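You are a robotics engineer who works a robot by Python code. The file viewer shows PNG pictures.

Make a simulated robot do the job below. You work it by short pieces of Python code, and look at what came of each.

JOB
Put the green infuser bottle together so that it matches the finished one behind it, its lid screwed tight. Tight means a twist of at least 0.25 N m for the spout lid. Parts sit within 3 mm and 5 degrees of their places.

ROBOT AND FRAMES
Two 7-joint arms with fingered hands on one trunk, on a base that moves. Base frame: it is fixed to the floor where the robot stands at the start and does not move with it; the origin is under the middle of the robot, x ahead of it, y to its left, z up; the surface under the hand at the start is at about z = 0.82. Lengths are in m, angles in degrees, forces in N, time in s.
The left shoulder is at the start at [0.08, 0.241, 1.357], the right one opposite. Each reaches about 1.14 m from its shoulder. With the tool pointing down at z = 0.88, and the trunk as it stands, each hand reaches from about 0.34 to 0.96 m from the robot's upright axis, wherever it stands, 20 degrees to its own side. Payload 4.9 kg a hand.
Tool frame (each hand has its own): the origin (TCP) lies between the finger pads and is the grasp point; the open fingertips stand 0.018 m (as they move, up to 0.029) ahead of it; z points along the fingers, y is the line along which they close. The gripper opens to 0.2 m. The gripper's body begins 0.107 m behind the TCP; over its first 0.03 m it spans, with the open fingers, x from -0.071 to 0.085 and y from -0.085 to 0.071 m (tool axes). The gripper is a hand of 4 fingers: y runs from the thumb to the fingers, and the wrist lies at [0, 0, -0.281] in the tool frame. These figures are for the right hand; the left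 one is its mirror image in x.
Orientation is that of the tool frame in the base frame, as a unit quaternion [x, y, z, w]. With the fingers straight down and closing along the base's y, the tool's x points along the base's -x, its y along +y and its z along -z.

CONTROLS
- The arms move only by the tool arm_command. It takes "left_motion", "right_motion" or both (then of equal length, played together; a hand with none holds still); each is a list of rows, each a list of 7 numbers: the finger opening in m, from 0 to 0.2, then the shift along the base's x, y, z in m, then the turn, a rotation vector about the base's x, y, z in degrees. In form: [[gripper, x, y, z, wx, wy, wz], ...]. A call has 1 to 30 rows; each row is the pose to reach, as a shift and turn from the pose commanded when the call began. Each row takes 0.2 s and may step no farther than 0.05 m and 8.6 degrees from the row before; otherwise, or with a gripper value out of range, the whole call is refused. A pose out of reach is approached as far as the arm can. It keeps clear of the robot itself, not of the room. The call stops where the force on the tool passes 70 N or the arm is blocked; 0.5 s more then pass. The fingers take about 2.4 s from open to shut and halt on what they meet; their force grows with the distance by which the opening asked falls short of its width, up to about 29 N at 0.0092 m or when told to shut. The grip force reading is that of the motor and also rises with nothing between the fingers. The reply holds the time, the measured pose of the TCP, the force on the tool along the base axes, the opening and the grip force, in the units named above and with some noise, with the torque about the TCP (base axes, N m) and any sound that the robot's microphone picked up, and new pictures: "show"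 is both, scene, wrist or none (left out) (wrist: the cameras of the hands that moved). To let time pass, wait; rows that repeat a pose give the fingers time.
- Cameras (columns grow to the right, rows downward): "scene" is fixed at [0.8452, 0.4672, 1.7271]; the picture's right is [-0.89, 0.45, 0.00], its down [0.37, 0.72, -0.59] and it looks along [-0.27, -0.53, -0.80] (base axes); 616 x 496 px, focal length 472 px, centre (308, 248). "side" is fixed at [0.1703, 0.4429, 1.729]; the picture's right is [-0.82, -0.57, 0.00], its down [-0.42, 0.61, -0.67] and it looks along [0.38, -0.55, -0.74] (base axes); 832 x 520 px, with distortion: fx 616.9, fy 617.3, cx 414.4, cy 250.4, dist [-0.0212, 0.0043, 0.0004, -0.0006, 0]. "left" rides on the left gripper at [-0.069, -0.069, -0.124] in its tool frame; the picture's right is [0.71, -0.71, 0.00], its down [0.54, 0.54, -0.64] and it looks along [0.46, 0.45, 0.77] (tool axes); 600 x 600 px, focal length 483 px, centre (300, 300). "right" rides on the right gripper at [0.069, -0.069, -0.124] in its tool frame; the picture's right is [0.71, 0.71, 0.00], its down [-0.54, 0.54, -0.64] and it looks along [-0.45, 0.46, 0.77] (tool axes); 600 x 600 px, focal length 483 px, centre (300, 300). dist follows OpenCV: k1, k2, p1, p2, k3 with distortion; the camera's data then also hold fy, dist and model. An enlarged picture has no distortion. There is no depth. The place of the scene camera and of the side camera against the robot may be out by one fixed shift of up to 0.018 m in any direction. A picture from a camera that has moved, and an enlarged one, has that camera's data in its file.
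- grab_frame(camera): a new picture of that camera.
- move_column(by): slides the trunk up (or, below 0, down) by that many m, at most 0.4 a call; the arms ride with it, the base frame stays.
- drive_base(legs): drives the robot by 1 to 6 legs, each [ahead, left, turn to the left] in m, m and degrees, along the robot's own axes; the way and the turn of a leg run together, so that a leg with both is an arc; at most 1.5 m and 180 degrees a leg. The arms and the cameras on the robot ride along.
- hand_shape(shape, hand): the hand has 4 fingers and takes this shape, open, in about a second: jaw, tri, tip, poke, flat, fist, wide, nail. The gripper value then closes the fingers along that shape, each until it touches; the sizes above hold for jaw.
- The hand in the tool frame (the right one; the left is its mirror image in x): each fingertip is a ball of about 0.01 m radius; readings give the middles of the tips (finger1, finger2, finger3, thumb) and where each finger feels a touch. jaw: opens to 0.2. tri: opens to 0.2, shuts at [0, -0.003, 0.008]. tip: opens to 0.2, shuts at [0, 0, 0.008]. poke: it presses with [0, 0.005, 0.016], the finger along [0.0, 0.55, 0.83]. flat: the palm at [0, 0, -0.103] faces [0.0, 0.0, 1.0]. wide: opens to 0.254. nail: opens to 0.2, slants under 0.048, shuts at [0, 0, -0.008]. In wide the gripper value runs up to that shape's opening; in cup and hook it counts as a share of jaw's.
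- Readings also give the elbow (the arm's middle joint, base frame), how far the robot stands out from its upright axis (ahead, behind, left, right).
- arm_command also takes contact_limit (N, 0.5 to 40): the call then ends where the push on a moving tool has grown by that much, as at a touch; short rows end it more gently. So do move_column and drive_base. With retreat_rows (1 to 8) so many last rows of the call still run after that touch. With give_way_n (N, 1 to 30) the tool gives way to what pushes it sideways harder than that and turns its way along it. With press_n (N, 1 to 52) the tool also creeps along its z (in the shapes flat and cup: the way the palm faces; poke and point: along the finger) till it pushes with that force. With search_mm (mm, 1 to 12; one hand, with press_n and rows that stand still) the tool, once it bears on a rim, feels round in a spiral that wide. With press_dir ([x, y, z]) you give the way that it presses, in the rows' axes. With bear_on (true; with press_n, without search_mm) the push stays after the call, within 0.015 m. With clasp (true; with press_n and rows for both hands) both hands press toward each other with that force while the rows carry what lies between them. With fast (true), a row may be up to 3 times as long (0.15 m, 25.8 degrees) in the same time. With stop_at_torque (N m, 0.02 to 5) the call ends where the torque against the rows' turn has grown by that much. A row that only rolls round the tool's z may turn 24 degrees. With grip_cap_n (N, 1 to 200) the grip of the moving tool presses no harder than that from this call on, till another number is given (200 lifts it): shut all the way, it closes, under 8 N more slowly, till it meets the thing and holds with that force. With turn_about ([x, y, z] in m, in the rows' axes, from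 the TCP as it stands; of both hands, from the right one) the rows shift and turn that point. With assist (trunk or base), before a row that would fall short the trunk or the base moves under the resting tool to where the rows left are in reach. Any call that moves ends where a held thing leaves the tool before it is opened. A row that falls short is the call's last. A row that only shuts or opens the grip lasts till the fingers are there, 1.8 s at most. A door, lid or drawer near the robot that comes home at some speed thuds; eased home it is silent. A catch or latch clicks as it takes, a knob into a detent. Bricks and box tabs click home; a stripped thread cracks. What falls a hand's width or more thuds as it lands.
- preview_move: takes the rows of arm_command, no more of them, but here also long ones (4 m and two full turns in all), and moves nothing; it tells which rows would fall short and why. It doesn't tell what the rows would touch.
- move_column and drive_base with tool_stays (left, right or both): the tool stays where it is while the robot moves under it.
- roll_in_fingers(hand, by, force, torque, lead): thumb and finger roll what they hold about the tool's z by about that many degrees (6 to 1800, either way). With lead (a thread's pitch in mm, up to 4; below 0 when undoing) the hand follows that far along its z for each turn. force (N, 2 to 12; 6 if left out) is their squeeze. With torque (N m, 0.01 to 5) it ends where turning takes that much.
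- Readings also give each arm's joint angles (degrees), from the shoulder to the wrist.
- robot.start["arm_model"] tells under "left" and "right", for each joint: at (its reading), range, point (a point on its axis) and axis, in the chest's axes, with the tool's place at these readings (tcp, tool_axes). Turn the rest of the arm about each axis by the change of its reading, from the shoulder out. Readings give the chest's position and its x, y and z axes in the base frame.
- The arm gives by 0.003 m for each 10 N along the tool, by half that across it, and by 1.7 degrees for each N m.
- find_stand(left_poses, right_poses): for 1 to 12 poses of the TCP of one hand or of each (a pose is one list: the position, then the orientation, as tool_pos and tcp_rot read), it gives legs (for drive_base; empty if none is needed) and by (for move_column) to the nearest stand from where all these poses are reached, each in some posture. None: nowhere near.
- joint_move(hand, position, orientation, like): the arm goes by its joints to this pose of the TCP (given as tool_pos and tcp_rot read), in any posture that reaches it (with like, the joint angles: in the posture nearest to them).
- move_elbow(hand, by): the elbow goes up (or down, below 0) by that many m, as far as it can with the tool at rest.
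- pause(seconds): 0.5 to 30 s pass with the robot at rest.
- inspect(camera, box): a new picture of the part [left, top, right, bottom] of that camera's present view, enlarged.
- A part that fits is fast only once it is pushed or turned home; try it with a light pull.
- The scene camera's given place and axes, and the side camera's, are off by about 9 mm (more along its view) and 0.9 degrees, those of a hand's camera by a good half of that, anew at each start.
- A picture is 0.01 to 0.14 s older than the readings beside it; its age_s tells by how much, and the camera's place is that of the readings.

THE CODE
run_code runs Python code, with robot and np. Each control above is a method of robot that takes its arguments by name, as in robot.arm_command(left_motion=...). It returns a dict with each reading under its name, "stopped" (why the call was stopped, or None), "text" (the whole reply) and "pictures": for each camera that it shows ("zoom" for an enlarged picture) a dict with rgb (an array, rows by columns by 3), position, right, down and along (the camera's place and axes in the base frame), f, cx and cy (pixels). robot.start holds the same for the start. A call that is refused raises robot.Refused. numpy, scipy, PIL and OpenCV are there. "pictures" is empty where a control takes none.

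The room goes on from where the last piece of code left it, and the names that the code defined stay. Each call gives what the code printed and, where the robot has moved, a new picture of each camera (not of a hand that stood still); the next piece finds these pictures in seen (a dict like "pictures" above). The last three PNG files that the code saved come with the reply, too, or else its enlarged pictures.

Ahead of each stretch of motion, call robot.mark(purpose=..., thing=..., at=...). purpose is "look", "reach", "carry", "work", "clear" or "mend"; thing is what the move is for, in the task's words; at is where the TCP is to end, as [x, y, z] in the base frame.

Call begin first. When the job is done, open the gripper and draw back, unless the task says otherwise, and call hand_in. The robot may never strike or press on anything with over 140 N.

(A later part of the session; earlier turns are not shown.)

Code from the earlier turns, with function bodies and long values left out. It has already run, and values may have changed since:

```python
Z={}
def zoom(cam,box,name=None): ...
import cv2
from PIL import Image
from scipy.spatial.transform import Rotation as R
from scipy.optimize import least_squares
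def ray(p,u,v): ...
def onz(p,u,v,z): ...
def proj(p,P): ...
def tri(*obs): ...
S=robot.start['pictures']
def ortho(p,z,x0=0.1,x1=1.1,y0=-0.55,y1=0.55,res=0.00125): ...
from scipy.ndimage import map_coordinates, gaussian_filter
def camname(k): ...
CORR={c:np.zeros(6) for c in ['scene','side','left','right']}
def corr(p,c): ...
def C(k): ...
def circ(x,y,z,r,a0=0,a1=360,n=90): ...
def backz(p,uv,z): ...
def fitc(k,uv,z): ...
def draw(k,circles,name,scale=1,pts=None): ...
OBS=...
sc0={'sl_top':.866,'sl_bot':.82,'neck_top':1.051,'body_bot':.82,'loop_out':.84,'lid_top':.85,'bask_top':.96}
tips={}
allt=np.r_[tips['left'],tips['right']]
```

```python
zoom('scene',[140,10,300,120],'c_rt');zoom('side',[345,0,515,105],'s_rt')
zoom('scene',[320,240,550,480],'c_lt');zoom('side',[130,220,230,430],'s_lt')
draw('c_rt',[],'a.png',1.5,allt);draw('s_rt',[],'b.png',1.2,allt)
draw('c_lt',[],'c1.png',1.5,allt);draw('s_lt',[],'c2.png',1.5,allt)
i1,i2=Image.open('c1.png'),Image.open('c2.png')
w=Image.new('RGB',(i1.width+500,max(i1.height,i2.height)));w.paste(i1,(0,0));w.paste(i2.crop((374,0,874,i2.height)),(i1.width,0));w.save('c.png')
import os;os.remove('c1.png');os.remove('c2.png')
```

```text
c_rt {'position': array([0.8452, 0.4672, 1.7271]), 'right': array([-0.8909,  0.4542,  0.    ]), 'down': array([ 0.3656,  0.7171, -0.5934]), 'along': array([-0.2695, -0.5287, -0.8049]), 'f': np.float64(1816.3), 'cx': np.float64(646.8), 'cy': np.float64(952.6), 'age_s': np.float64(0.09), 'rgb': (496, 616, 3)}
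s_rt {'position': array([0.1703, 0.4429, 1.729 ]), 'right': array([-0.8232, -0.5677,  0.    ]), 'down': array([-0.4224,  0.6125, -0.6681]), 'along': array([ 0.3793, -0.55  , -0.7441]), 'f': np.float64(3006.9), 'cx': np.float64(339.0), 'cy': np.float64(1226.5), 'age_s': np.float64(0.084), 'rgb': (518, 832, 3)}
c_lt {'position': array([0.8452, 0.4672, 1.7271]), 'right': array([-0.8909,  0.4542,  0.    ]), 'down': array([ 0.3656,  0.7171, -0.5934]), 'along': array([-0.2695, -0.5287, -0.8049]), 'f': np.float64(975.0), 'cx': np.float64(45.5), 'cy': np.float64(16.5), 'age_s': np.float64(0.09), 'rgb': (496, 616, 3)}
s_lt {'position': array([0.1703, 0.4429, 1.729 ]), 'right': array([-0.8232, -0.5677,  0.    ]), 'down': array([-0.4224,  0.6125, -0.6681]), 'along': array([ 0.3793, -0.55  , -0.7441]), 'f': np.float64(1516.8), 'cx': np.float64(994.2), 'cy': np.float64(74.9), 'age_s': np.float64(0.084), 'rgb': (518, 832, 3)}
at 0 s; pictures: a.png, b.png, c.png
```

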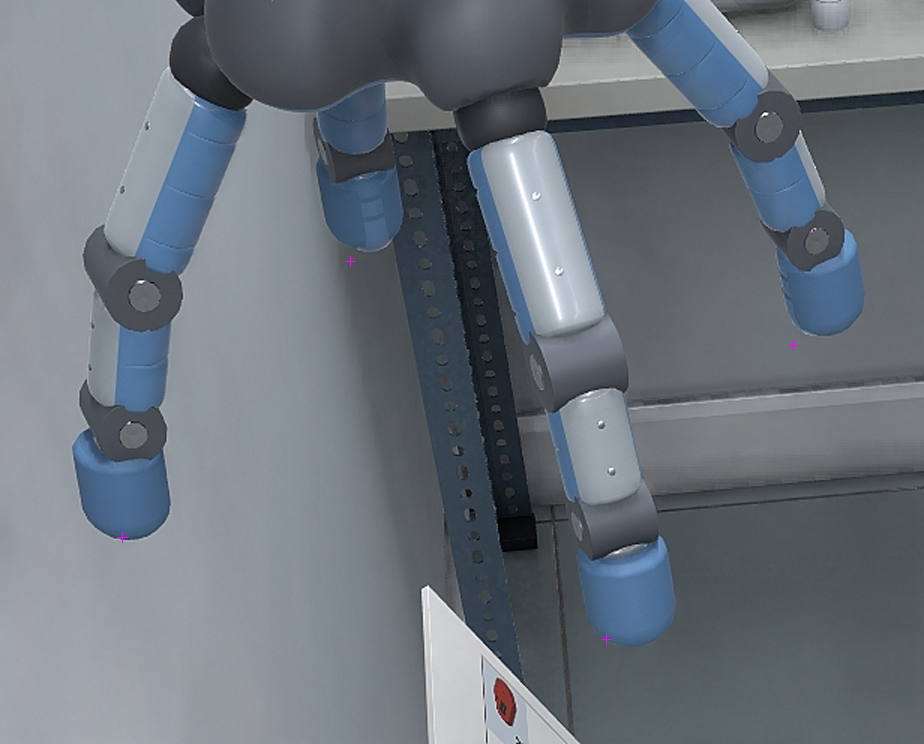

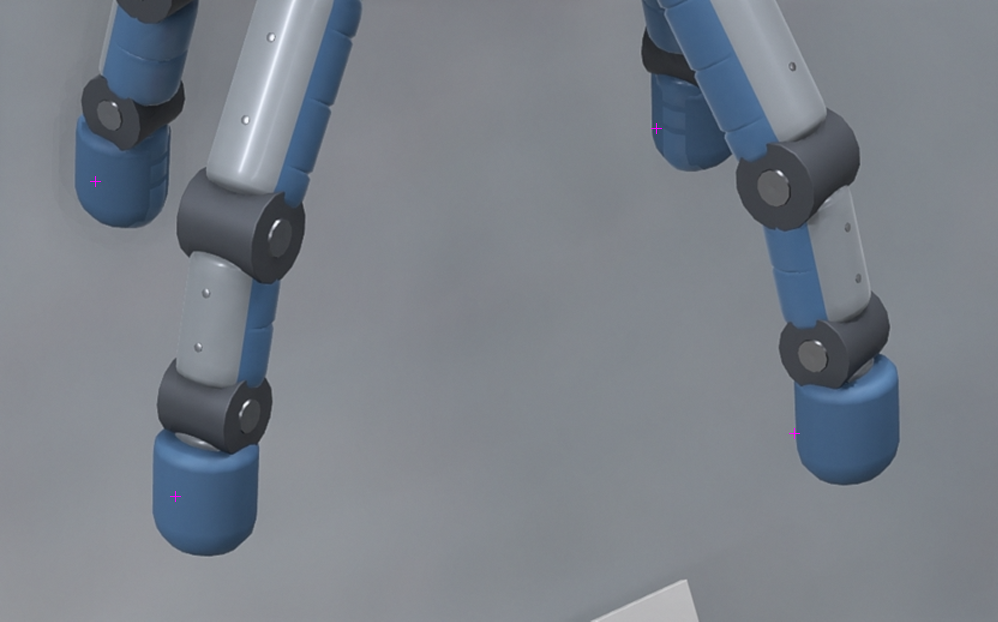

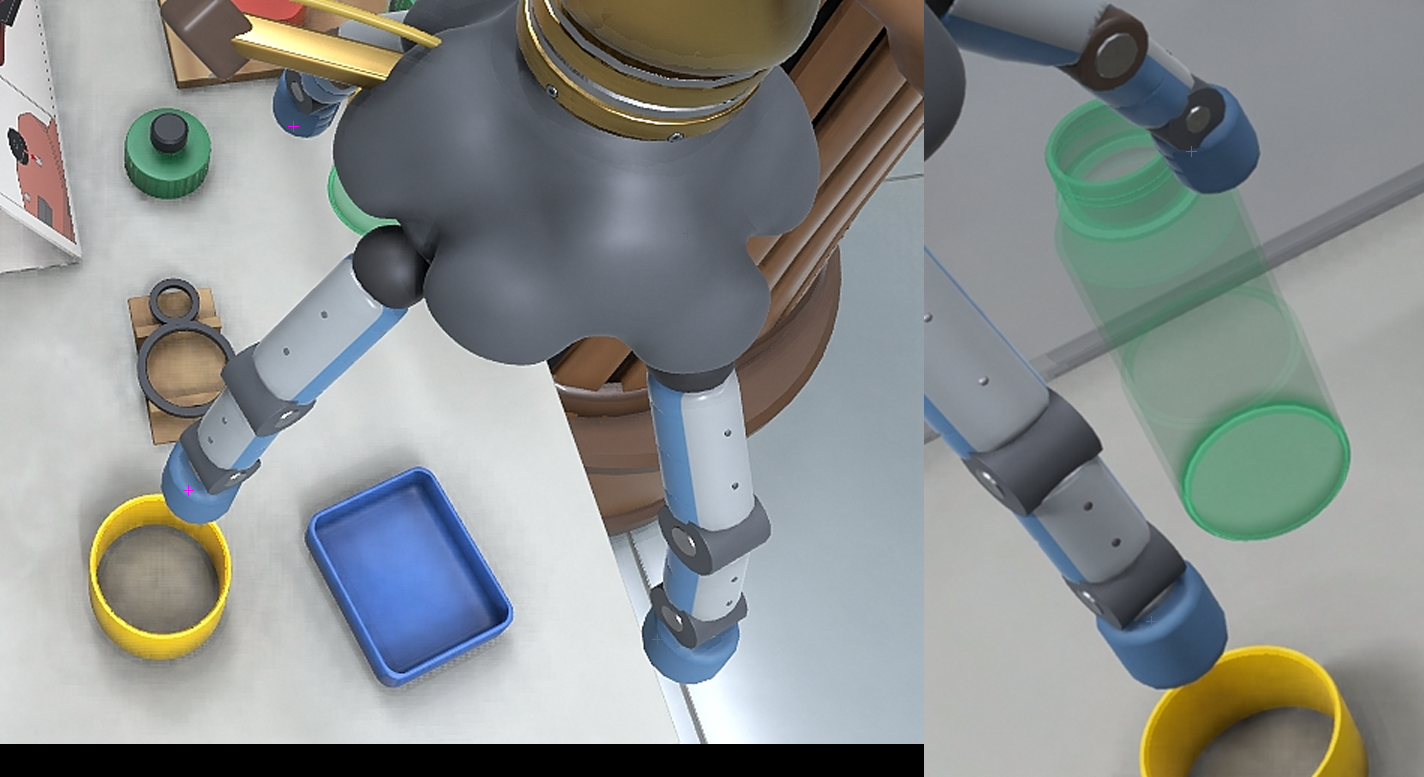

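```python
def sample(img,uv):
    return np.stack([map_coordinates(img[...,i],[uv[...,1]-0.5,uv[...,0]-0.5],order=1,mode='nearest') for i in range(3)],-1)
TIPOBS=[]  # picture, tip position, radial dir, tool z, uv
def addtip(k,reading,h,i,uv):
    Rm=R.from_quat(reading[h+'_tcp_rot']).as_matrix();t=np.array(reading[h+'_fingertips'][i])
    rad=np.array([t[0],t[1],0]);rad/=np.linalg.norm(rad)
    TIPOBS.append((k,np.array(reading[h+'_tool_pos'])+Rm@t,Rm@rad,Rm[:,2],np.array(uv,float)))
st=robot.start
for i,uv in [(2,(125,497)),(3,(363,212)),(1,(630,600)),(0,(825,297))]: addtip('c_rt',st,'right',i,np.array(uv)/1.5)
for i,uv in [(2,(122,183)),(3,(693,130)),(1,(205,505)),(0,(847,435))]: addtip('s_rt',st,'right',i,np.array(uv)/1.2)
for i,uv in [(0,(200,488)),(1,(690,640)),(3,(305,105))]: addtip('c_lt',st,'left',i,np.array(uv)/1.5)
for i,uv in [(3,(1213-550,147)),(2,(1165-550,632))]: addtip('s_lt',st,'left',i,np.array(uv)/1.5)
PTS=[('signBL',[('c_mid',227,158),('s_ref',146,113),('r_parts',351,258),('c_lid',77,428)]),
('signTR',[('c_rt',427/1.5,587/1.5),('s_rt',687/1.2,580/1.2)]),
('corner',[('c_bask',548,220),('s_bask',668,443)]),
('peg',[('c_bask',456,268),('s_bask',506,383)]),
('board1',[('c_bask',195,426),('s_bask',233,305)]),
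('rest1',[('c_mid',264,189),('s_loop',536,106),('r_parts',405,281)]),
('rest2',[('c_mid',331,181),('s_loop',647,262),('r_parts',500,247)]),
('tabFL',[('c0',503.5,481),('l0',305,207)]),
]
# circle: (object, z name, r name)
CIR={'sl_top':('sl','z_sl','r_sl'),'sl_bot':('sl','z_tab','r_sl'),'neck_top':('body','z_neck','r_neck'),'body_bot':('body','z_tab','r_body'),
'loop_out':('loop','z_loop','r_loop'),'lid_top':('lid','z_lid','r_lid'),'bask_top':('bask','z_bask','r_bask')}
V={'sl_x':.685,'sl_y':.27,'body_x':.806,'body_y':.16,'loop_x':.605,'loop_y':.165,'lid_x':.536,'lid_y':.017,'bask_x':.39,'bask_y':-.34,
'z_sl':.866,'z_tab':.82,'z_neck':1.05,'z_loop':.84,'z_lid':.85,'z_bask':.96,'r_sl':.04,'r_neck':.026,'r_body':.039,'r_loop':.032,'r_lid':.03,'r_bask':.0245,'tip_r':0.002,'tip_z':0.}
PRIOR={'z_tab':(.82,.006),'tip_r':(0.002,.004),'tip_z':(0,.004)}
def getc(c,V=None):
    V=V or globals()['V'];o,z,r=CIR[c];return np.array([V[o+'_x'],V[o+'_y'],V[z],V[r]])
def circres(p,uv,c):
    P=backz(p,uv,c[2]);d=P[:,:2]-c[:2];n=np.linalg.norm(d,axis=1);u=d/n[:,None]
    Q=np.c_[c[:2]+u*c[3],np.full(len(P),c[2])];T=np.c_[-u[:,1],u[:,0],np.zeros(len(P))]
    q=proj(p,Q);t=proj(p,Q+1e-4*T)-q;t/=np.linalg.norm(t,axis=1)[:,None];e=np.asarray(uv)-q
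    return e[:,0]*t[:,1]-e[:,1]*t[:,0]
def sig(k): return max(0.5,0.3*Z[k]['f']/500)
def bundle(verbose=True):
    global V
    for n,ob in PTS:
        if n+'_X' not in V:
            X,_=tri(*[(C(k),u,v) for k,u,v in ob]);V[n+'_X'],V[n+'_Y'],V[n+'_Z']=X
    names=list(V);cams=list(CORR)
    x0=np.r_[[V[n] for n in names],np.concatenate([CORR[c] for c in cams])]
    def f(x,parts=False):
        v=dict(zip(names,x));cc={c:x[len(names)+6*i:len(names)+6*i+6] for i,c in enumerate(cams)}
        cache={}
        def P(k):
            if k not in cache: cache[k]=corr(Z[k],cc[camname(k)])
            return cache[k]
        out=[]
        for k,c,uv in OBS: out.append(((k,c),circres(P(k),uv,getc(c,v))/sig(k)*min(1,np.sqrt(8/len(uv)))))
        for n,ob in PTS:
            for k,u,w in ob: out.append(((k,n),(proj(P(k),[v[n+'_X'],v[n+'_Y'],v[n+'_Z']])[0]-[u,w])/sig(k)/1.5))
        for k,t,rad,tz,uv in TIPOBS:
            X=t+rad*v['tip_r']+tz*v['tip_z'];d=np.linalg.norm(X-Z[k]['position'])
            out.append(((k,'tip'),(proj(P(k),X)[0]-uv)/(Z[k]['f']*0.0012/d)))
        for n,(m,s) in PRIOR.items(): out.append((n,np.array([(v[n]-m)/s])))
        for c in cams:
            s=np.r_[[.006,.006,.009],[np.radians(.55)]*3] if c in('scene','side') else np.r_[[.003,.003,.004],[np.radians(.32)]*3]
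            out.append((c,cc[c]/s))
        return out if parts else np.concatenate([o[1] for o in out])
    s=least_squares(f,x0,x_scale=0.001,loss='soft_l1',f_scale=2)
    V=dict(zip(names,map(float,s.x)))
    for i,c in enumerate(cams): CORR[c]=s.x[len(names)+6*i:len(names)+6*i+6]
    sd_=np.sqrt(np.diag(np.linalg.pinv(s.jac.T@s.jac)))
    if verbose:
        print({n:(round(V[n],4),round(float(e*1000),1)) for n,e in zip(names,sd_) if n[-1] not in 'XYZ'})
        for c in cams: print(c,np.round(CORR[c][:3]*1000,1),np.round(np.degrees(CORR[c][3:]),2))
        print([(n,round(float(np.sqrt(np.mean(r**2))),1)) for n,r in f(s.x,True) if np.sqrt(np.mean(r**2))>1.3])
bundle()
for n,_ in PTS: print(n,np.round([V[n+'_X'],V[n+'_Y'],V[n+'_Z']],4))
```

```text
{'sl_x': (0.6938, 0.7), 'sl_y': (0.2719, 0.8), 'body_x': (0.8148, 0.7), 'body_y': (0.164, 0.8), 'loop_x': (0.6146, 0.7), 'loop_y': (0.1659, 0.8), 'lid_x': (0.5471, 0.7), 'lid_y': (0.0183, 1.0), 'bask_x': (0.4053, 0.8), 'bask_y': (-0.3379, 1.7), 'z_sl': (0.8683, 2.9), 'z_tab': (0.8187, 3.0), 'z_neck': (1.0538, 2.7), 'z_loop': (0.8392, 2.9), 'z_lid': (0.8449, 2.9), 'z_bask': (0.9544, 3.0), 'r_sl': (0.04, 0.1), 'r_neck': (0.0254, 0.2), 'r_body': (0.0378, 0.3), 'r_loop': (0.032, 0.2), 'r_lid': (0.0296, 0.2), 'r_bask': (0.0244, 0.2), 'tip_r': (0.0026, 0.4), 'tip_z': (-0.0015, 2.6)}
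scene [-1.4  1.2  8.1] [-0.49 -0.38 -0.15]
side [-3.4  0.1  8. ] [ 0.23 -0.3  -0.05]
left [-0.9 -1.1 -0.4] [ 0.14 -0.11 -0.02]
right [ 8.7  2.1 -0.9] [ 0.25 -0.91 -0.85]
[(('r_parts', 'sl_top'), 2.7), (('r_parts', 'sl_bot'), 2.4), (('r_parts', 'loop_out'), 3.1), (('r_parts', 'lid_top'), 4.7), (('c_mid', 'rest2'), 1.5), (('s_lt', 'tip'), 1.3), ('right', 2.0)]
signBL [0.6366 0.0615 0.8231]
signTR [ 0.6475 -0.384   1.0854]
corner [ 0.1986 -0.3355  0.8226]
peg [ 0.2793 -0.2966  0.8559]
board1 [ 0.4253 -0.2829  0.8313]
rest1 [0.6218 0.0997 0.821 ]
rest2 [0.5695 0.1179 0.8208]
tabFL [0.4747 0.4774 0.8152]
at 0 s; pictures: none, as the robot has not moved
```

```python
zoom('right',[490,110,590,210],'r_lid');zoom('right',[490,205,590,305],'r_loop');zoom('right',[485,290,585,390],'r_sl')
draw('r_lid',[getc('lid_top')],'a.png');draw('r_loop',[getc('loop_out')],'b.png');draw('r_sl',[getc('sl_top'),getc('sl_bot')],'c.png')
```

```text
r_lid {'position': array([ 0.577 , -0.3271,  1.3685]), 'right': array([-7.069e-01,  7.074e-01, -5.000e-04]), 'down': array([0.5428, 0.5429, 0.6407]), 'along': array([ 0.4536,  0.4527, -0.7677]), 'f': np.float64(2897.2), 'cx': np.float64(-1140.0), 'cy': np.float64(1140.0), 'age_s': np.float64(0.042), 'rgb': (600, 600, 3)}
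r_loop {'position': array([ 0.577 , -0.3271,  1.3685]), 'right': array([-7.069e-01,  7.074e-01, -5.000e-04]), 'down': array([0.5428, 0.5429, 0.6407]), 'along': array([ 0.4536,  0.4527, -0.7677]), 'f': np.float64(2897.2), 'cx': np.float64(-1140.0), 'cy': np.float64(570.0), 'age_s': np.float64(0.042), 'rgb': (600, 600, 3)}
r_sl {'position': array([ 0.577 , -0.3271,  1.3685]), 'right': array([-7.069e-01,  7.074e-01, -5.000e-04]), 'down': array([0.5428, 0.5429, 0.6407]), 'along': array([ 0.4536,  0.4527, -0.7677]), 'f': np.float64(2897.2), 'cx': np.float64(-1110.0), 'cy': np.float64(60.0), 'age_s': np.float64(0.042), 'rgb': (600, 600, 3)}
at 0 s; pictures: a.png, b.png, c.png
```

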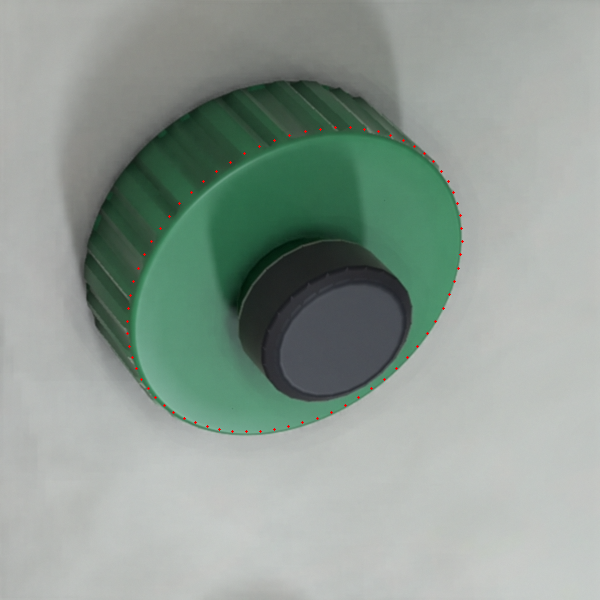

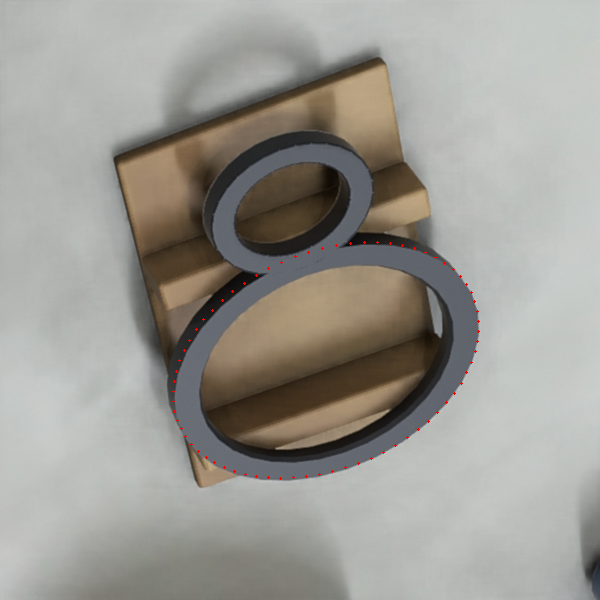

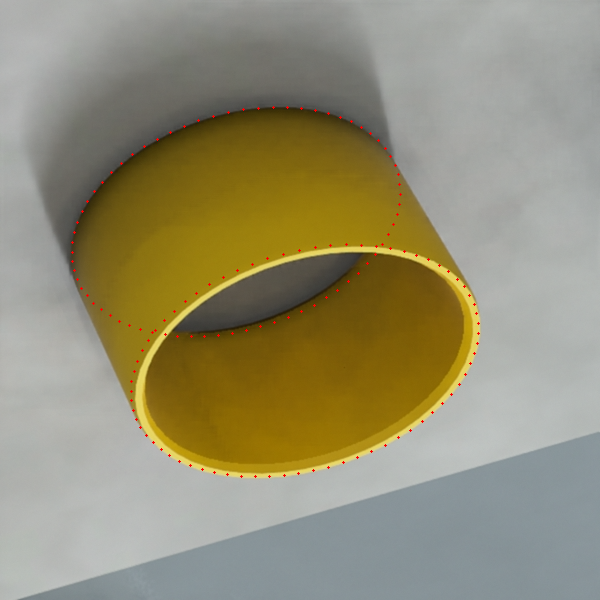

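```python
OBS=[o for o in OBS if o[0]!='r_parts']
OBS+=[('r_lid','lid_top',[(131,330),(150,252),(205,183),(280,139),(350,129),(425,153),(462,232),(440,310),(400,365),(320,419),(245,435),(175,416),(142,378)]),
('r_loop','loop_out',[(175,405),(190,345),(230,300),(400,245),(450,265),(478,325),(455,395),(395,447),(330,473),(280,479),(215,465)]),
('r_sl','sl_top',[(135,405),(160,335),(220,283),(290,253),(360,246),(435,262),(478,325),(455,385),(400,432),(330,465),(255,477),(180,463)]),
('r_sl','sl_bot',[(73,250),(92,195),(140,150),(205,119),(275,107),(340,117),(385,148)])]
for n,ob in PTS:
    ob[:]=[o for o in ob if not(o[0]=='r_parts' and n.startswith('rest'))]
dict(PTS)['rest1'].append(('r_loop',114,158));dict(PTS)['rest2'].append(('r_loop',383,58))
bundle()
zt=V['z_tab']
print('ref bottom',fitc('s_ref3',[(261,350),(275,405),(320,457),(405,482),(490,457),(535,410),(553,345)],zt))
def fitz(k,uv,xy):
    s=least_squares(lambda q:circres(C(k),uv,np.r_[xy,q]),[0.95,0.03]);return np.round(s.x,4),round(float(np.sqrt(np.mean(s.fun**2))),1)
def fitr(k,uv,r,x0):
    s=least_squares(lambda q:circres(C(k),uv,np.r_[q,r]),x0);return np.round(s.x,4),round(float(np.sqrt(np.mean(s.fun**2))),1)
rb=fitc('s_ref3',[(261,350),(275,405),(320,457),(405,482),(490,457),(535,410),(553,345)],zt)[:2]
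print('ref sleeve top',fitz('s_ref3',[(227,90),(240,150),(290,208),(397,237),(500,208),(550,150),(566,90),(245,20),(548,20)],rb))
print('ref sleeve bot',fitz('s_ref3',[(245,235),(290,297),(340,324),(400,333),(460,322),(520,285),(555,230)],rb))
print('ref lid top',fitz('s_ref2',[(242,160),(270,92),(320,61),(365,54),(430,70),(475,115),(487,160),(450,232),(365,262),(280,232)],rb))
print('ref lid bot',fitz('s_ref2',[(250,255),(290,300),(365,319),(440,300),(480,255)],rb))
print('ref loop bot',fitz('s_ref2',[(242,265),(290,320),(367,338),(440,321),(488,265)],rb))
print('ref spout top',fitz('s_ref2',[(314,108),(330,76),(362,65),(398,77),(412,108),(395,140),(362,150),(328,138)],rb))
print('ref bask bot',fitz('s_ref3',[(322,175),(350,207),(400,219),(450,205),(476,172)],rb))
bxy=[V['body_x'],V['body_y']]
print('neck inner',fitz('c_neck',[(136,170),(160,108),(248,66),(315,88),(342,150),(320,215),(232,258),(160,228)],bxy))
print('collar',fitz('c_neck',[(120,235),(150,300),(240,341),(320,318),(375,255),(388,200),(375,145)],bxy))
print('collar in',fitz('c_neck',[(140,262),(180,305),(240,320),(310,299),(355,248),(368,200)],bxy))
print('ledge',fitz('c_body',[(198,275),(215,330),(260,366),(300,372),(350,358),(400,280),(385,222),(345,185)],bxy))
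print('shoulder',fitz('c_body',[(165,190),(175,235),(215,270),(260,278),(345,100),(368,140)],bxy))
print('loop in',fitc('s_loop',[(261,295),(290,215),(380,180),(450,205),(477,265),(440,345),(358,375),(290,352)],V['z_loop']))
print('small out',fitc('s_loop',[(467,185),(490,133),(540,118),(585,138),(598,172),(575,220),(525,233)],V['z_loop']))
print('small in',fitc('s_loop',[(485,182),(503,146),(540,136),(570,150),(579,175),(560,208),(528,217),(497,207)],V['z_loop']))
print('sleeve in',fitc('s_sleeve',[(228,255),(245,190),(370,88),(430,79),(505,98),(543,145),(550,190),(525,265),(475,323),(405,362),(340,370),(275,348)],V['z_sl']))
print('bask in',fitc('c_bask',[(144,133),(158,113),(183,107),(210,114),(222,133),(208,153),(183,159),(157,152)],V['z_bask']))
```

```text
{'sl_x': (0.6938, 0.7), 'sl_y': (0.2723, 0.8), 'body_x': (0.8146, 0.7), 'body_y': (0.1646, 0.8), 'loop_x': (0.6145, 0.7), 'loop_y': (0.1667, 0.8), 'lid_x': (0.5474, 0.7), 'lid_y': (0.019, 0.9), 'bask_x': (0.4054, 0.8), 'bask_y': (-0.337, 1.7), 'z_sl': (0.8726, 2.9), 'z_tab': (0.8234, 3.0), 'z_neck': (1.0579, 2.8), 'z_loop': (0.844, 2.9), 'z_lid': (0.849, 2.9), 'z_bask': (0.9579, 3.0), 'r_sl': (0.0399, 0.1), 'r_neck': (0.0254, 0.2), 'r_body': (0.0378, 0.3), 'r_loop': (0.0319, 0.1), 'r_lid': (0.0295, 0.1), 'r_bask': (0.0244, 0.2), 'tip_r': (0.0025, 0.4), 'tip_z': (-0.0046, 2.7)}
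scene [-1.6 -0.8  5.8] [-0.51 -0.36 -0.15]
side [-3.3 -1.4  5.6] [ 0.26 -0.33  0.01]
left [-0.6 -0.7 -0.2] [ 0.09 -0.07 -0.02]
right [-0.5 -0.9  3.4] [ 0.14 -0.02  0.  ]
[(('s_lt', 'tip'), 1.4)]
ref bottom [0.42698656 0.10890228 0.82341998 0.03913964]
ref sleeve top (array([0.9635, 0.0404]), 2.2)
ref sleeve bot (array([0.9156, 0.041 ]), 1.3)
ref lid top (array([1.0632, 0.0293]), 2.3)
ref lid bot (array([-364.2988,  210.2197]), 27.6)
ref loop bot (array([-1019.4243,   580.8274]), 32.5)
ref spout top (array([1.0843, 0.0118]), 2.0)
ref bask bot (array([0.9338, 0.0206]), 1.3)
neck inner (array([1.0576, 0.0215]), 0.9)
collar (array([1.031, 0.029]), 0.9)
collar in (array([-211.2249,   87.6576]), 35.4)
ledge (array([0.9143, 0.0382]), 1.7)
shoulder (array([1.0135, 0.0366]), 1.4)
loop in [0.61480497 0.16677263 0.84396774 0.02647084]
small out [0.60000906 0.12312877 0.84396774 0.01644004]
small in [0.5999483  0.12333007 0.84396774 0.01160067]
sleeve in [0.69244828 0.27269007 0.87260895 0.03666062]
bask in [ 0.40570459 -0.33684247  0.95789676  0.01708714]
at 0 s; pictures: none, as the robot has not moved
```

```python
zoom('scene',[40,240,140,375],'c_sw');zoom('side',[0,30,120,130],'s_sw')
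print('ref small ring',fitc('s_ref2',[(480,112),(500,95),(532,88),(575,103),(596,145),(575,185),(525,199),(495,190)],V['z_tab']+0.2116))
print('sign top L',tri((C('c0'),220,265),(C('s0'),250,195)))
for u,v in [(77,357),(150,325),(230,280)]: print(onz(C('s0'),u,v,V['z_tab']))
for u,v in [(193,496),(193,330),(192,165)]: print(onz(C('c0'),u,v,V['z_tab']))
```

```text
c_sw {'position': array([0.8452, 0.4672, 1.7271]), 'right': array([-0.8909,  0.4542,  0.    ]), 'down': array([ 0.3656,  0.7171, -0.5934]), 'along': array([-0.2695, -0.5287, -0.8049]), 'f': np.float64(1733.3), 'cx': np.float64(1108.9), 'cy': np.float64(29.4), 'age_s': np.float64(0.09), 'rgb': (496, 616, 3)}
s_sw {'position': array([0.1703, 0.4429, 1.729 ]), 'right': array([-0.8232, -0.5677,  0.    ]), 'down': array([-0.4224,  0.6125, -0.6681]), 'along': array([ 0.3793, -0.55  , -0.7441]), 'f': np.float64(3141.3), 'cx': np.float64(2234.4), 'cy': np.float64(1134.1), 'age_s': np.float64(0.084), 'rgb': (518, 832, 3)}
ref small ring [0.40561609 0.06836546 1.03501998 0.01630545]
sign top L (array([0.7826, 0.0142, 1.0842]), [0.0003, 0.0003])
[0.9824118  0.30379881 0.82341998]
[0.93238029 0.18758188 0.82341998]
[0.89059243 0.03226685 0.82341998]
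[0.9649189  0.25794942 0.82341998]
[ 0.86515028 -0.0395629   0.82341998]
[ 0.71063175 -0.50875355  0.82341998]
at 0 s; pictures: 024_zoom.png, 025_zoom.png
```

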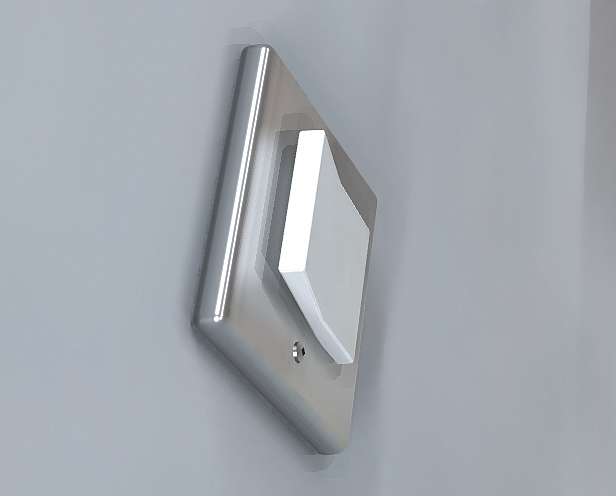

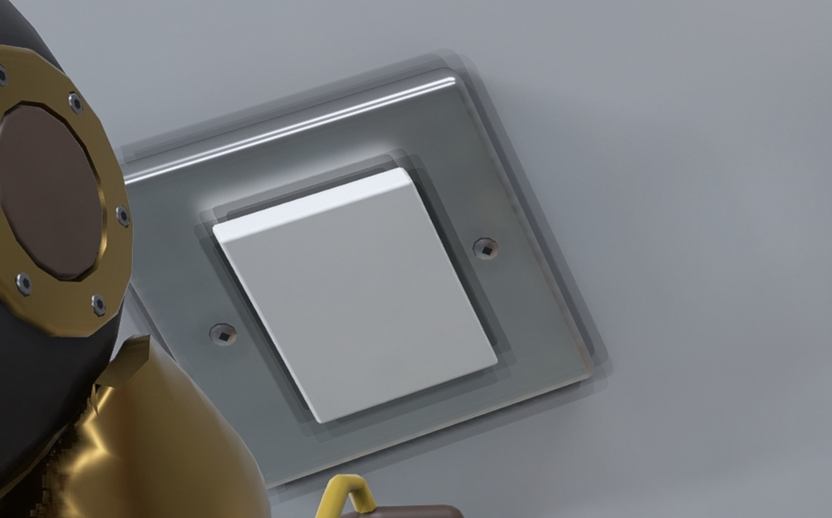

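```python
nW=np.array([-0.949,0.315]);B=np.array([V['body_x'],V['body_y']])
for nm,o1,o2 in [('screw',(298,352),(222,335)),('rock TL',(304,270),(220,242)),('rock TR',(325,131),(411,180)),('rock BL',(353,362),(319,423)),('plate TR back',(243,47),(455,68))]:
    X,e=tri((C('c_sw'),*o1),(C('s_sw'),*o2));print(nm,X,e,'dist from body axis',round(float((B-X[:2])@nW),4))
print('edge',(B-np.array([0.965,0.258]))@nW)
import inspect as _i
print([m for m in dir(robot) if not m.startswith('_')])
def down(yaw): # tool down; yaw about base z from the start orientation
    return (R.from_euler('z',yaw,degrees=True)*R.from_quat([0,1,0,0]))
def pose(p,r): return list(map(float,p))+list(map(float,r.as_quat()))
bx,by=B
print(robot.find_stand(left_poses=[pose([V['sl_x'],V['sl_y'],0.87],down(0)),pose([bx,by,1.13],down(0)),pose([bx,by,0.96],down(0))]))
print(robot.find_stand(right_poses=[pose([V['bask_x'],V['bask_y'],0.95],down(0)),pose([bx,by,1.21],down(0)),pose([bx,by,1.06],down(0)),pose([V['lid_x'],V['lid_y'],0.845],down(0))]))
```

```text
screw [0.9499 0.1829 1.2949] [0.0002, 0.0002] dist from body axis 0.1226
rock TL [0.9371 0.1775 1.3218] [0.0, 0.0] dist from body axis 0.1122
rock TR [0.9232 0.1364 1.3222] [0.0003, 0.0003] dist from body axis 0.1119
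rock BL [0.9432 0.1752 1.2675] [0.0001, 0.0001] dist from body axis 0.1187
plate TR back [0.9348 0.1098 1.3357] [0.0001, 0.0001] dist from body axis 0.1313
edge 0.11329788776291565
['Refused', 'start']
{'stopped': None, 'text': 'legs: [[0.075, 0.0, 0.0]]\nby: 0.0', 'legs': [[0.075, 0.0, 0.0]], 'by': 0.0, 'pictures': {}}
{'stopped': None, 'text': 'legs: [[0.15, 0.15, 0.0]]\nby: 0.0', 'legs': [[0.15, 0.15, 0.0]], 'by': 0.0, 'pictures': {}}
at 0 s; pictures: scene, side
```

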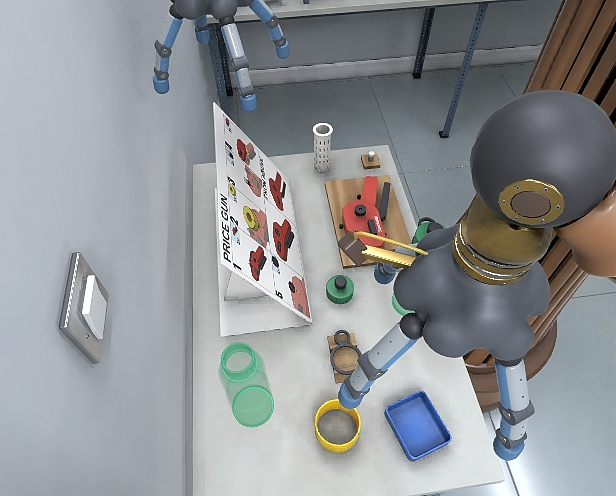

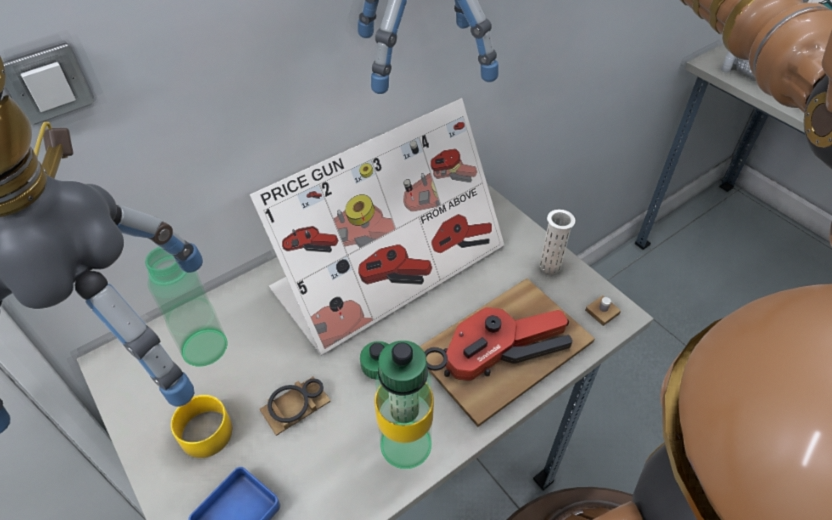

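```python
from scipy.spatial.transform import Slerp
from scipy.interpolate import PchipInterpolator
last=robot.start
def cur(h): return np.array(last[h+'_tool_pos']),R.from_quat(last[h+'_tcp_rot'])
def mkrows(h,wps,g0=None,vmax=0.042,wmax=7.5,smooth=True,n=None,ease=True):
    """wps: list of (pos, Rotation or None, opening); a smooth path through them, as rows"""
    p0,r0=cur(h);g0=last[h+'_gripper_width'] if g0 is None else g0
    P=[p0];Q=[r0];G=[min(g0,0.2)]
    for p,r,g in wps: P.append(np.array(p,float));Q.append(Q[-1] if r is None else r);G.append(G[-1] if g is None else g)
    P=np.array(P)
    seg=[max(np.linalg.norm(P[i+1]-P[i])/vmax,np.degrees((Q[i+1]*Q[i].inv()).magnitude())/wmax,abs(G[i+1]-G[i])/0.02,1e-3) for i in range(len(P)-1)]
    T=np.r_[0,np.cumsum(seg)]
    fp=PchipInterpolator(T,P) if smooth and len(P)>2 else (lambda t:np.stack([np.interp(t,T,P[:,i]) for i in range(3)],-1))
    sl=Slerp(T,R.concatenate(Q))
    N=n or int(np.ceil(T[-1]+(2 if ease else 0)))
    while True:
        w=np.ones(N)
        if ease and N>=5: w[0]=w[-1]=0.35;w[1]=w[-2]=0.75
        t=np.clip(np.cumsum(w)/w.sum()*T[-1],0,T[-1])
        pp=fp(t);rr=sl(t);gg=np.interp(t,T,G)
        dp=np.linalg.norm(np.diff(np.r_[[p0],pp],axis=0),axis=1).max()
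        ra=R.concatenate([r0,rr]);da=np.degrees((ra[1:]*ra[:-1].inv()).magnitude()).max()
        if (dp<0.049 and da<8.4) or n: break
        N+=1
    return [[float(g)]+list(map(float,p-p0))+list(map(float,(r*r0.inv()).as_rotvec(degrees=True))) for g,p,r in zip(gg,pp,rr)]
sl=np.array([V['sl_x'],V['sl_y']])
def prev(h,poses):
    p0,r0=cur(h)
    rows=[[0.1]+list(map(float,np.array(p)-p0))+list(map(float,(r*r0.inv()).as_rotvec(degrees=True))) for p,r in poses]
    o=robot.preview_move(**{h+'_motion':rows});print(o['text']);return o
o=prev('left',[([*sl,1.0],down(-100)),([*sl,0.865],down(-153)),([*sl,1.12],down(-153)),([bx,by,1.12],down(-153)),([bx,by,0.96],down(-153))])
print(o.keys())
o=prev('right',[([V['bask_x'],V['bask_y'],0.95],down(0)),([V['bask_x'],V['bask_y'],1.25],down(0)),([bx,by,1.22],down(0)),([bx,by,1.06],down(0))])
# rest geometry
zt=V['z_tab'];L=np.array([V['loop_x'],V['loop_y']]);ax=np.array([0.6000,0.1232])-L;ax/=np.linalg.norm(ax);lat=np.array([-ax[1],ax[0]])
def lf(P): return np.round([(P[:2]-L)@ax,(P[:2]-L)@lat],4)
for uv in [(187,317),(293,487),(647,262),(536,106)]: print('plate',lf(onz(C('s_loop'),*uv,zt+0.003)))
for uv in [(236,258),(250,248),(341,424),(366,410),(414,150),(438,136),(524,310),(549,294)]: print('rail',lf(onz(C('s_loop'),*uv,V['z_loop']-0.004)))
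print('rail top',tri((C('s_loop'),549,294),(C('r_loop'),403,163)),tri((C('s_loop'),524,310),(C('r_loop'),427,190)))
print('board corner',onz(C('c_lid'),268,84,zt),onz(C('c_lid'),470,63,zt))
```

```text
every row is in reach
left fingertips at the last pose, as now bent (base frame): [[0.716, 0.115, 0.954], [0.864, 0.067, 0.954], [0.912, 0.215, 0.953], [0.764, 0.263, 0.954]]
dict_keys(['stopped', 'text', 'every row is in reach', 'left fingertips at the last pose, as now bent (base frame)', 'pictures'])
every row is in reach
right fingertips at the last pose, as now bent (base frame): [[0.703, 0.164, 1.051], [0.812, 0.273, 1.051], [0.921, 0.164, 1.051], [0.812, 0.054, 1.051]]
plate [-0.0394  0.0272]
plate [-0.0397 -0.0285]
plate [ 0.0598 -0.0283]
plate [0.0602 0.027 ]
rail [-0.0236  0.0263]
rail [-0.0195  0.0267]
rail [-0.024  -0.0282]
rail [-0.0175 -0.0286]
rail [0.0265 0.0265]
rail [0.0333 0.0264]
rail [ 0.0262 -0.0285]
rail [ 0.0333 -0.0285]
rail top (array([0.5794, 0.141 , 0.8316]), [0.0013, 0.0013]) (array([0.5795, 0.1487, 0.8348]), [0.002, 0.002])
board corner [ 0.50878418 -0.03241357  0.82341998] [ 0.43714066 -0.00669017  0.82341998]
at 0 s; pictures: scene, side
```

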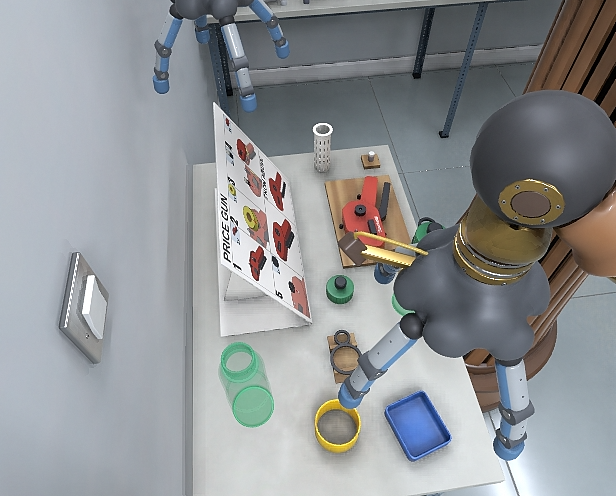

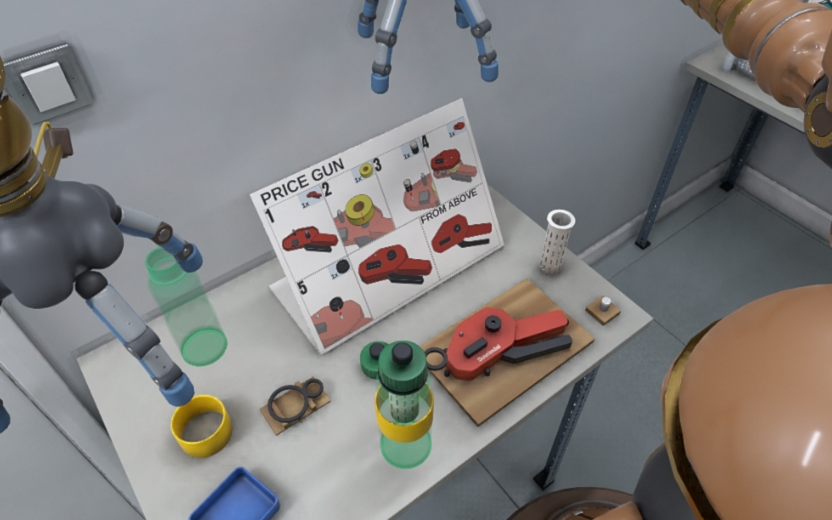

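```python
def brief(o,hs=('left','right')):
    print('t',o['time'],'stopped',o['stopped'])
    for h in hs:
        r=R.from_quat(o[h+'_tcp_rot']);e=(r*down(0).inv()).as_euler('ZYX',degrees=True)
        print(h,o[h+'_tool_pos'],'ypr',np.round(e,1),'F',o[h+'_contact_force'],'T',o[h+'_wrist_torque'],'w',o[h+'_gripper_width'],'grip',o[h+'_finger_force'],'q',o[h+'_joint angles'])
    skip=('time','left_','right_','trunk','robot x','stands','chest')
    ex=[l for l in o['text'].split('\n') if not l.startswith(skip) or 'touch' in l]
    if ex: print(ex)
def run(h,rows,**kw):
    global last
    assert len(rows)<=30,len(rows)
    o=robot.arm_command(**{h+'_motion':rows},**kw);last=o;brief(o,(h,));return o
def go(h,wps,g0=None,vmax=0.042,wmax=7.5,**kw): return run(h,mkrows(h,wps,g0,vmax,wmax),**kw)
def grab(cam,name):
    Z[name]=robot.grab_frame(camera=cam)['pictures'][cam];return Z[name]
YS=-153.4
robot.mark(purpose='reach',thing='yellow sleeve',at=[float(sl[0]),float(sl[1]),0.868])
o=go('left',[([0.665,0.298,1.10],down(-75),0.125),([*sl,0.925],down(YS),0.112)])
print(o['left_fingertips'],o['left_elbow'],o['chest position'])
grab('left','l1');draw('l1',[getc('sl_top'),getc('sl_bot'),getc('body_bot'),getc('neck_top')],'a.png',1.5)
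```

```text
t 5.7 stopped None
left [0.6915, 0.2705, 0.9275] ypr [-153.4   -0.4    0. ] F [0.2, -0.1, -0.4] T [0.01, 0.03, 0.0] w 0.1118 grip 0.1 q [50.7, 79.9, -99.1, 98.4, 78.6, -82.5, -14.1]
["left joints allow a turn about the tool's z of: [150.0, -200.0]"]
[[-0.0645, -0.0001, 0.0081], [-0.0001, 0.0648, 0.0077], [0.0664, 0.0006, 0.0079], [0.0006, -0.0659, 0.0085]] [0.3884, 0.5514, 1.2734] [0.0075, -0.0007, 1.3586]
at 6 s; pictures: scene, left, side, a.png
```

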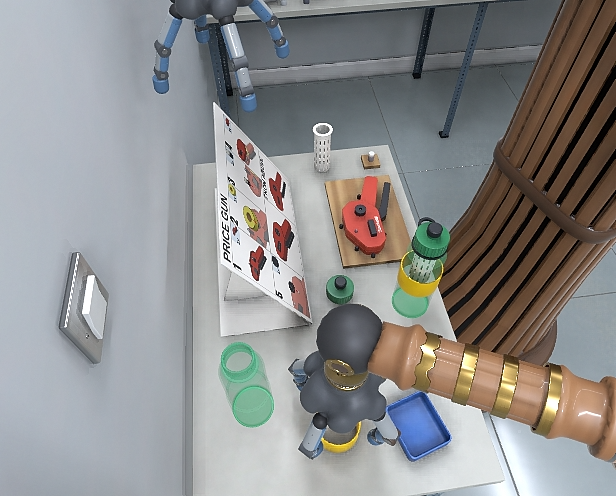

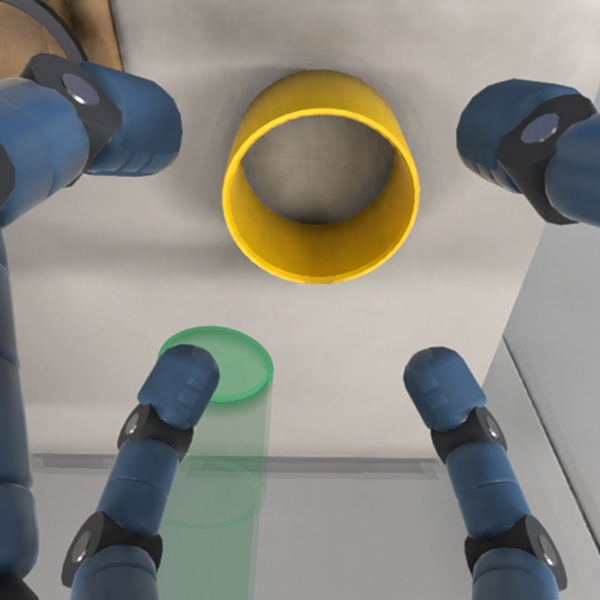

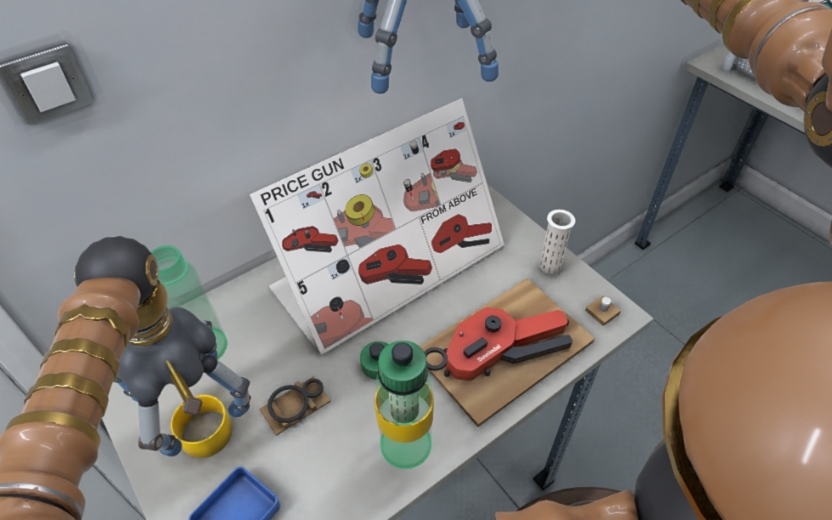

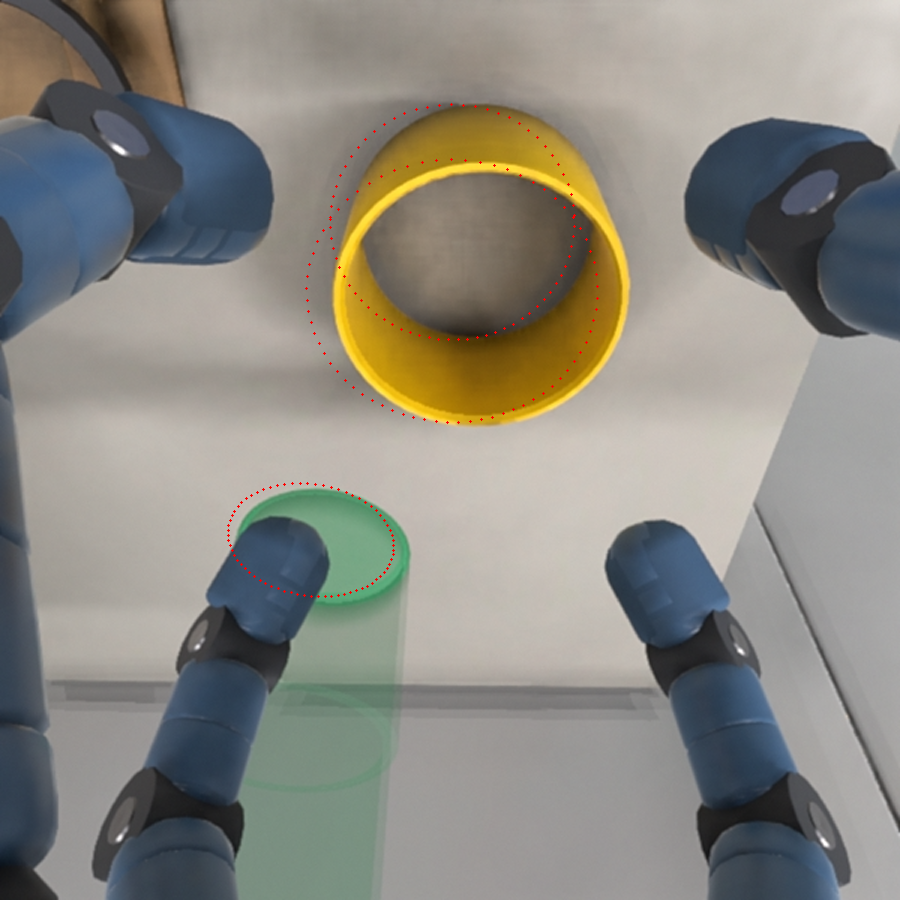

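```python
def edges(k,c,a0=0,a1=360,n=48,w=3,chan=None,sign=0,minstr=4,blur=0.8):
    """edge points near the projected circle; sign: +1 brighter outward, -1 darker outward in chan (weights)"""
    p=C(k);img=Z[k]['rgb'].astype(float)
    img=np.stack([gaussian_filter(img[...,i],blur) for i in range(3)],-1)
    P=circ(*c,a0,a1,n);q=proj(p,P);T=np.c_[-(P[:,1]-c[1]),P[:,0]-c[0],np.zeros(n)]
    t=proj(p,P+1e-3*T)-q;t/=np.linalg.norm(t,axis=1)[:,None];nr=np.c_[t[:,1],-t[:,0]]
    cc=proj(p,[c[:3]])[0];nr*=np.sign(((q-cc)*nr).sum(1))[:,None]
    s=np.arange(-w,w+.01,.25);out=[]
    for qi,ni,ti in zip(q,nr,t):
        if not(3<qi[0]<img.shape[1]-3 and 3<qi[1]<img.shape[0]-3): continue
        pr=np.mean([sample(img,qi+s[:,None]*ni+j*ti) for j in(-1,0,1)],0)
        g=np.gradient(pr,.25,axis=0)
        m=np.linalg.norm(g,axis=1) if chan is None else (np.abs(g@chan) if sign==0 else sign*(g@chan))
        i=np.argmax(m)
        if 0<i<len(s)-1 and m[i]>minstr: out.append(qi+s[i]*ni)
    return np.array(out)
YEL=np.array([.5,.5,-1]);GRN=np.array([-1,1,0.]);LUM=np.ones(3)/3
c0=fitc('l1',[(222,200),(240,140),(325,107),(400,138),(420,195),(395,255),(318,284),(250,258)],V['z_sl'])
e=edges('l1',c0,-150,110,40,w=3,chan=YEL,sign=-1)
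print(c0,len(e),fitc('l1',e,V['z_sl']))
OBS.append(('l1','sl_top',np.r_[e,[(290,111),(325,107),(360,113)]]))
OBS.append(('l1','sl_bot',[(258,100),(285,77),(323,69),(360,77),(385,96)]))
OBS.append(('l1','body_bot',[(168,338),(185,329),(210,326),(245,334),(267,352),(273,370),(262,394),(230,403)]))
zoom('left',[100,40,200,200],'l1a');zoom('left',[440,50,540,210],'l1b')
zoom('scene',[280,340,410,470],'c_l1');zoom('side',[110,370,270,470],'s_l1')
o1=last
T1=np.array(o1['left_tool_pos'])+np.array(o1['left_fingertips'])@R.from_quat(o1['left_tcp_rot']).as_matrix().T
draw('c_l1',[getc('sl_top')],'a.png',1.5,T1);draw('s_l1',[getc('sl_top')],'b.png',1.2,T1);draw('l1',[],'c.png',1.5,T1)
```

```text
[0.69681128 0.27974979 0.87260895 0.04103728] 39 [0.69683777 0.27961275 0.87260895 0.04076131]
l1a {'position': array([0.6019, 0.3034, 1.0523]), 'right': array([ 0.3128,  0.9498, -0.0028]), 'down': array([ 0.7305, -0.2387,  0.6397]), 'along': array([ 0.607 , -0.2022, -0.7685]), 'f': np.float64(1810.8), 'cx': np.float64(862.5), 'cy': np.float64(975.0), 'age_s': np.float64(0.037), 'rgb': (600, 600, 3)}
l1b {'position': array([0.6019, 0.3034, 1.0523]), 'right': array([ 0.3128,  0.9498, -0.0028]), 'down': array([ 0.7305, -0.2387,  0.6397]), 'along': array([ 0.607 , -0.2022, -0.7685]), 'f': np.float64(1810.8), 'cx': np.float64(-412.5), 'cy': np.float64(937.5), 'age_s': np.float64(0.037), 'rgb': (600, 600, 3)}
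c_l1 {'position': array([0.8452, 0.4672, 1.7271]), 'right': array([-0.8909,  0.4542,  0.    ]), 'down': array([ 0.3656,  0.7171, -0.5934]), 'along': array([-0.2695, -0.5287, -0.8049]), 'f': np.float64(1800.0), 'cx': np.float64(166.8), 'cy': np.float64(-351.0), 'age_s': np.float64(0.099), 'rgb': (496, 616, 3)}
s_l1 {'position': array([0.1703, 0.4429, 1.729 ]), 'right': array([-0.8232, -0.5677,  0.    ]), 'down': array([-0.4224,  0.6125, -0.6681]), 'along': array([ 0.3793, -0.55  , -0.7441]), 'f': np.float64(3162.4), 'cx': np.float64(1571.3), 'cy': np.float64(-613.5), 'age_s': np.float64(0.092), 'rgb': (518, 832, 3)}
at 6 s; pictures: a.png, b.png, c.png
```

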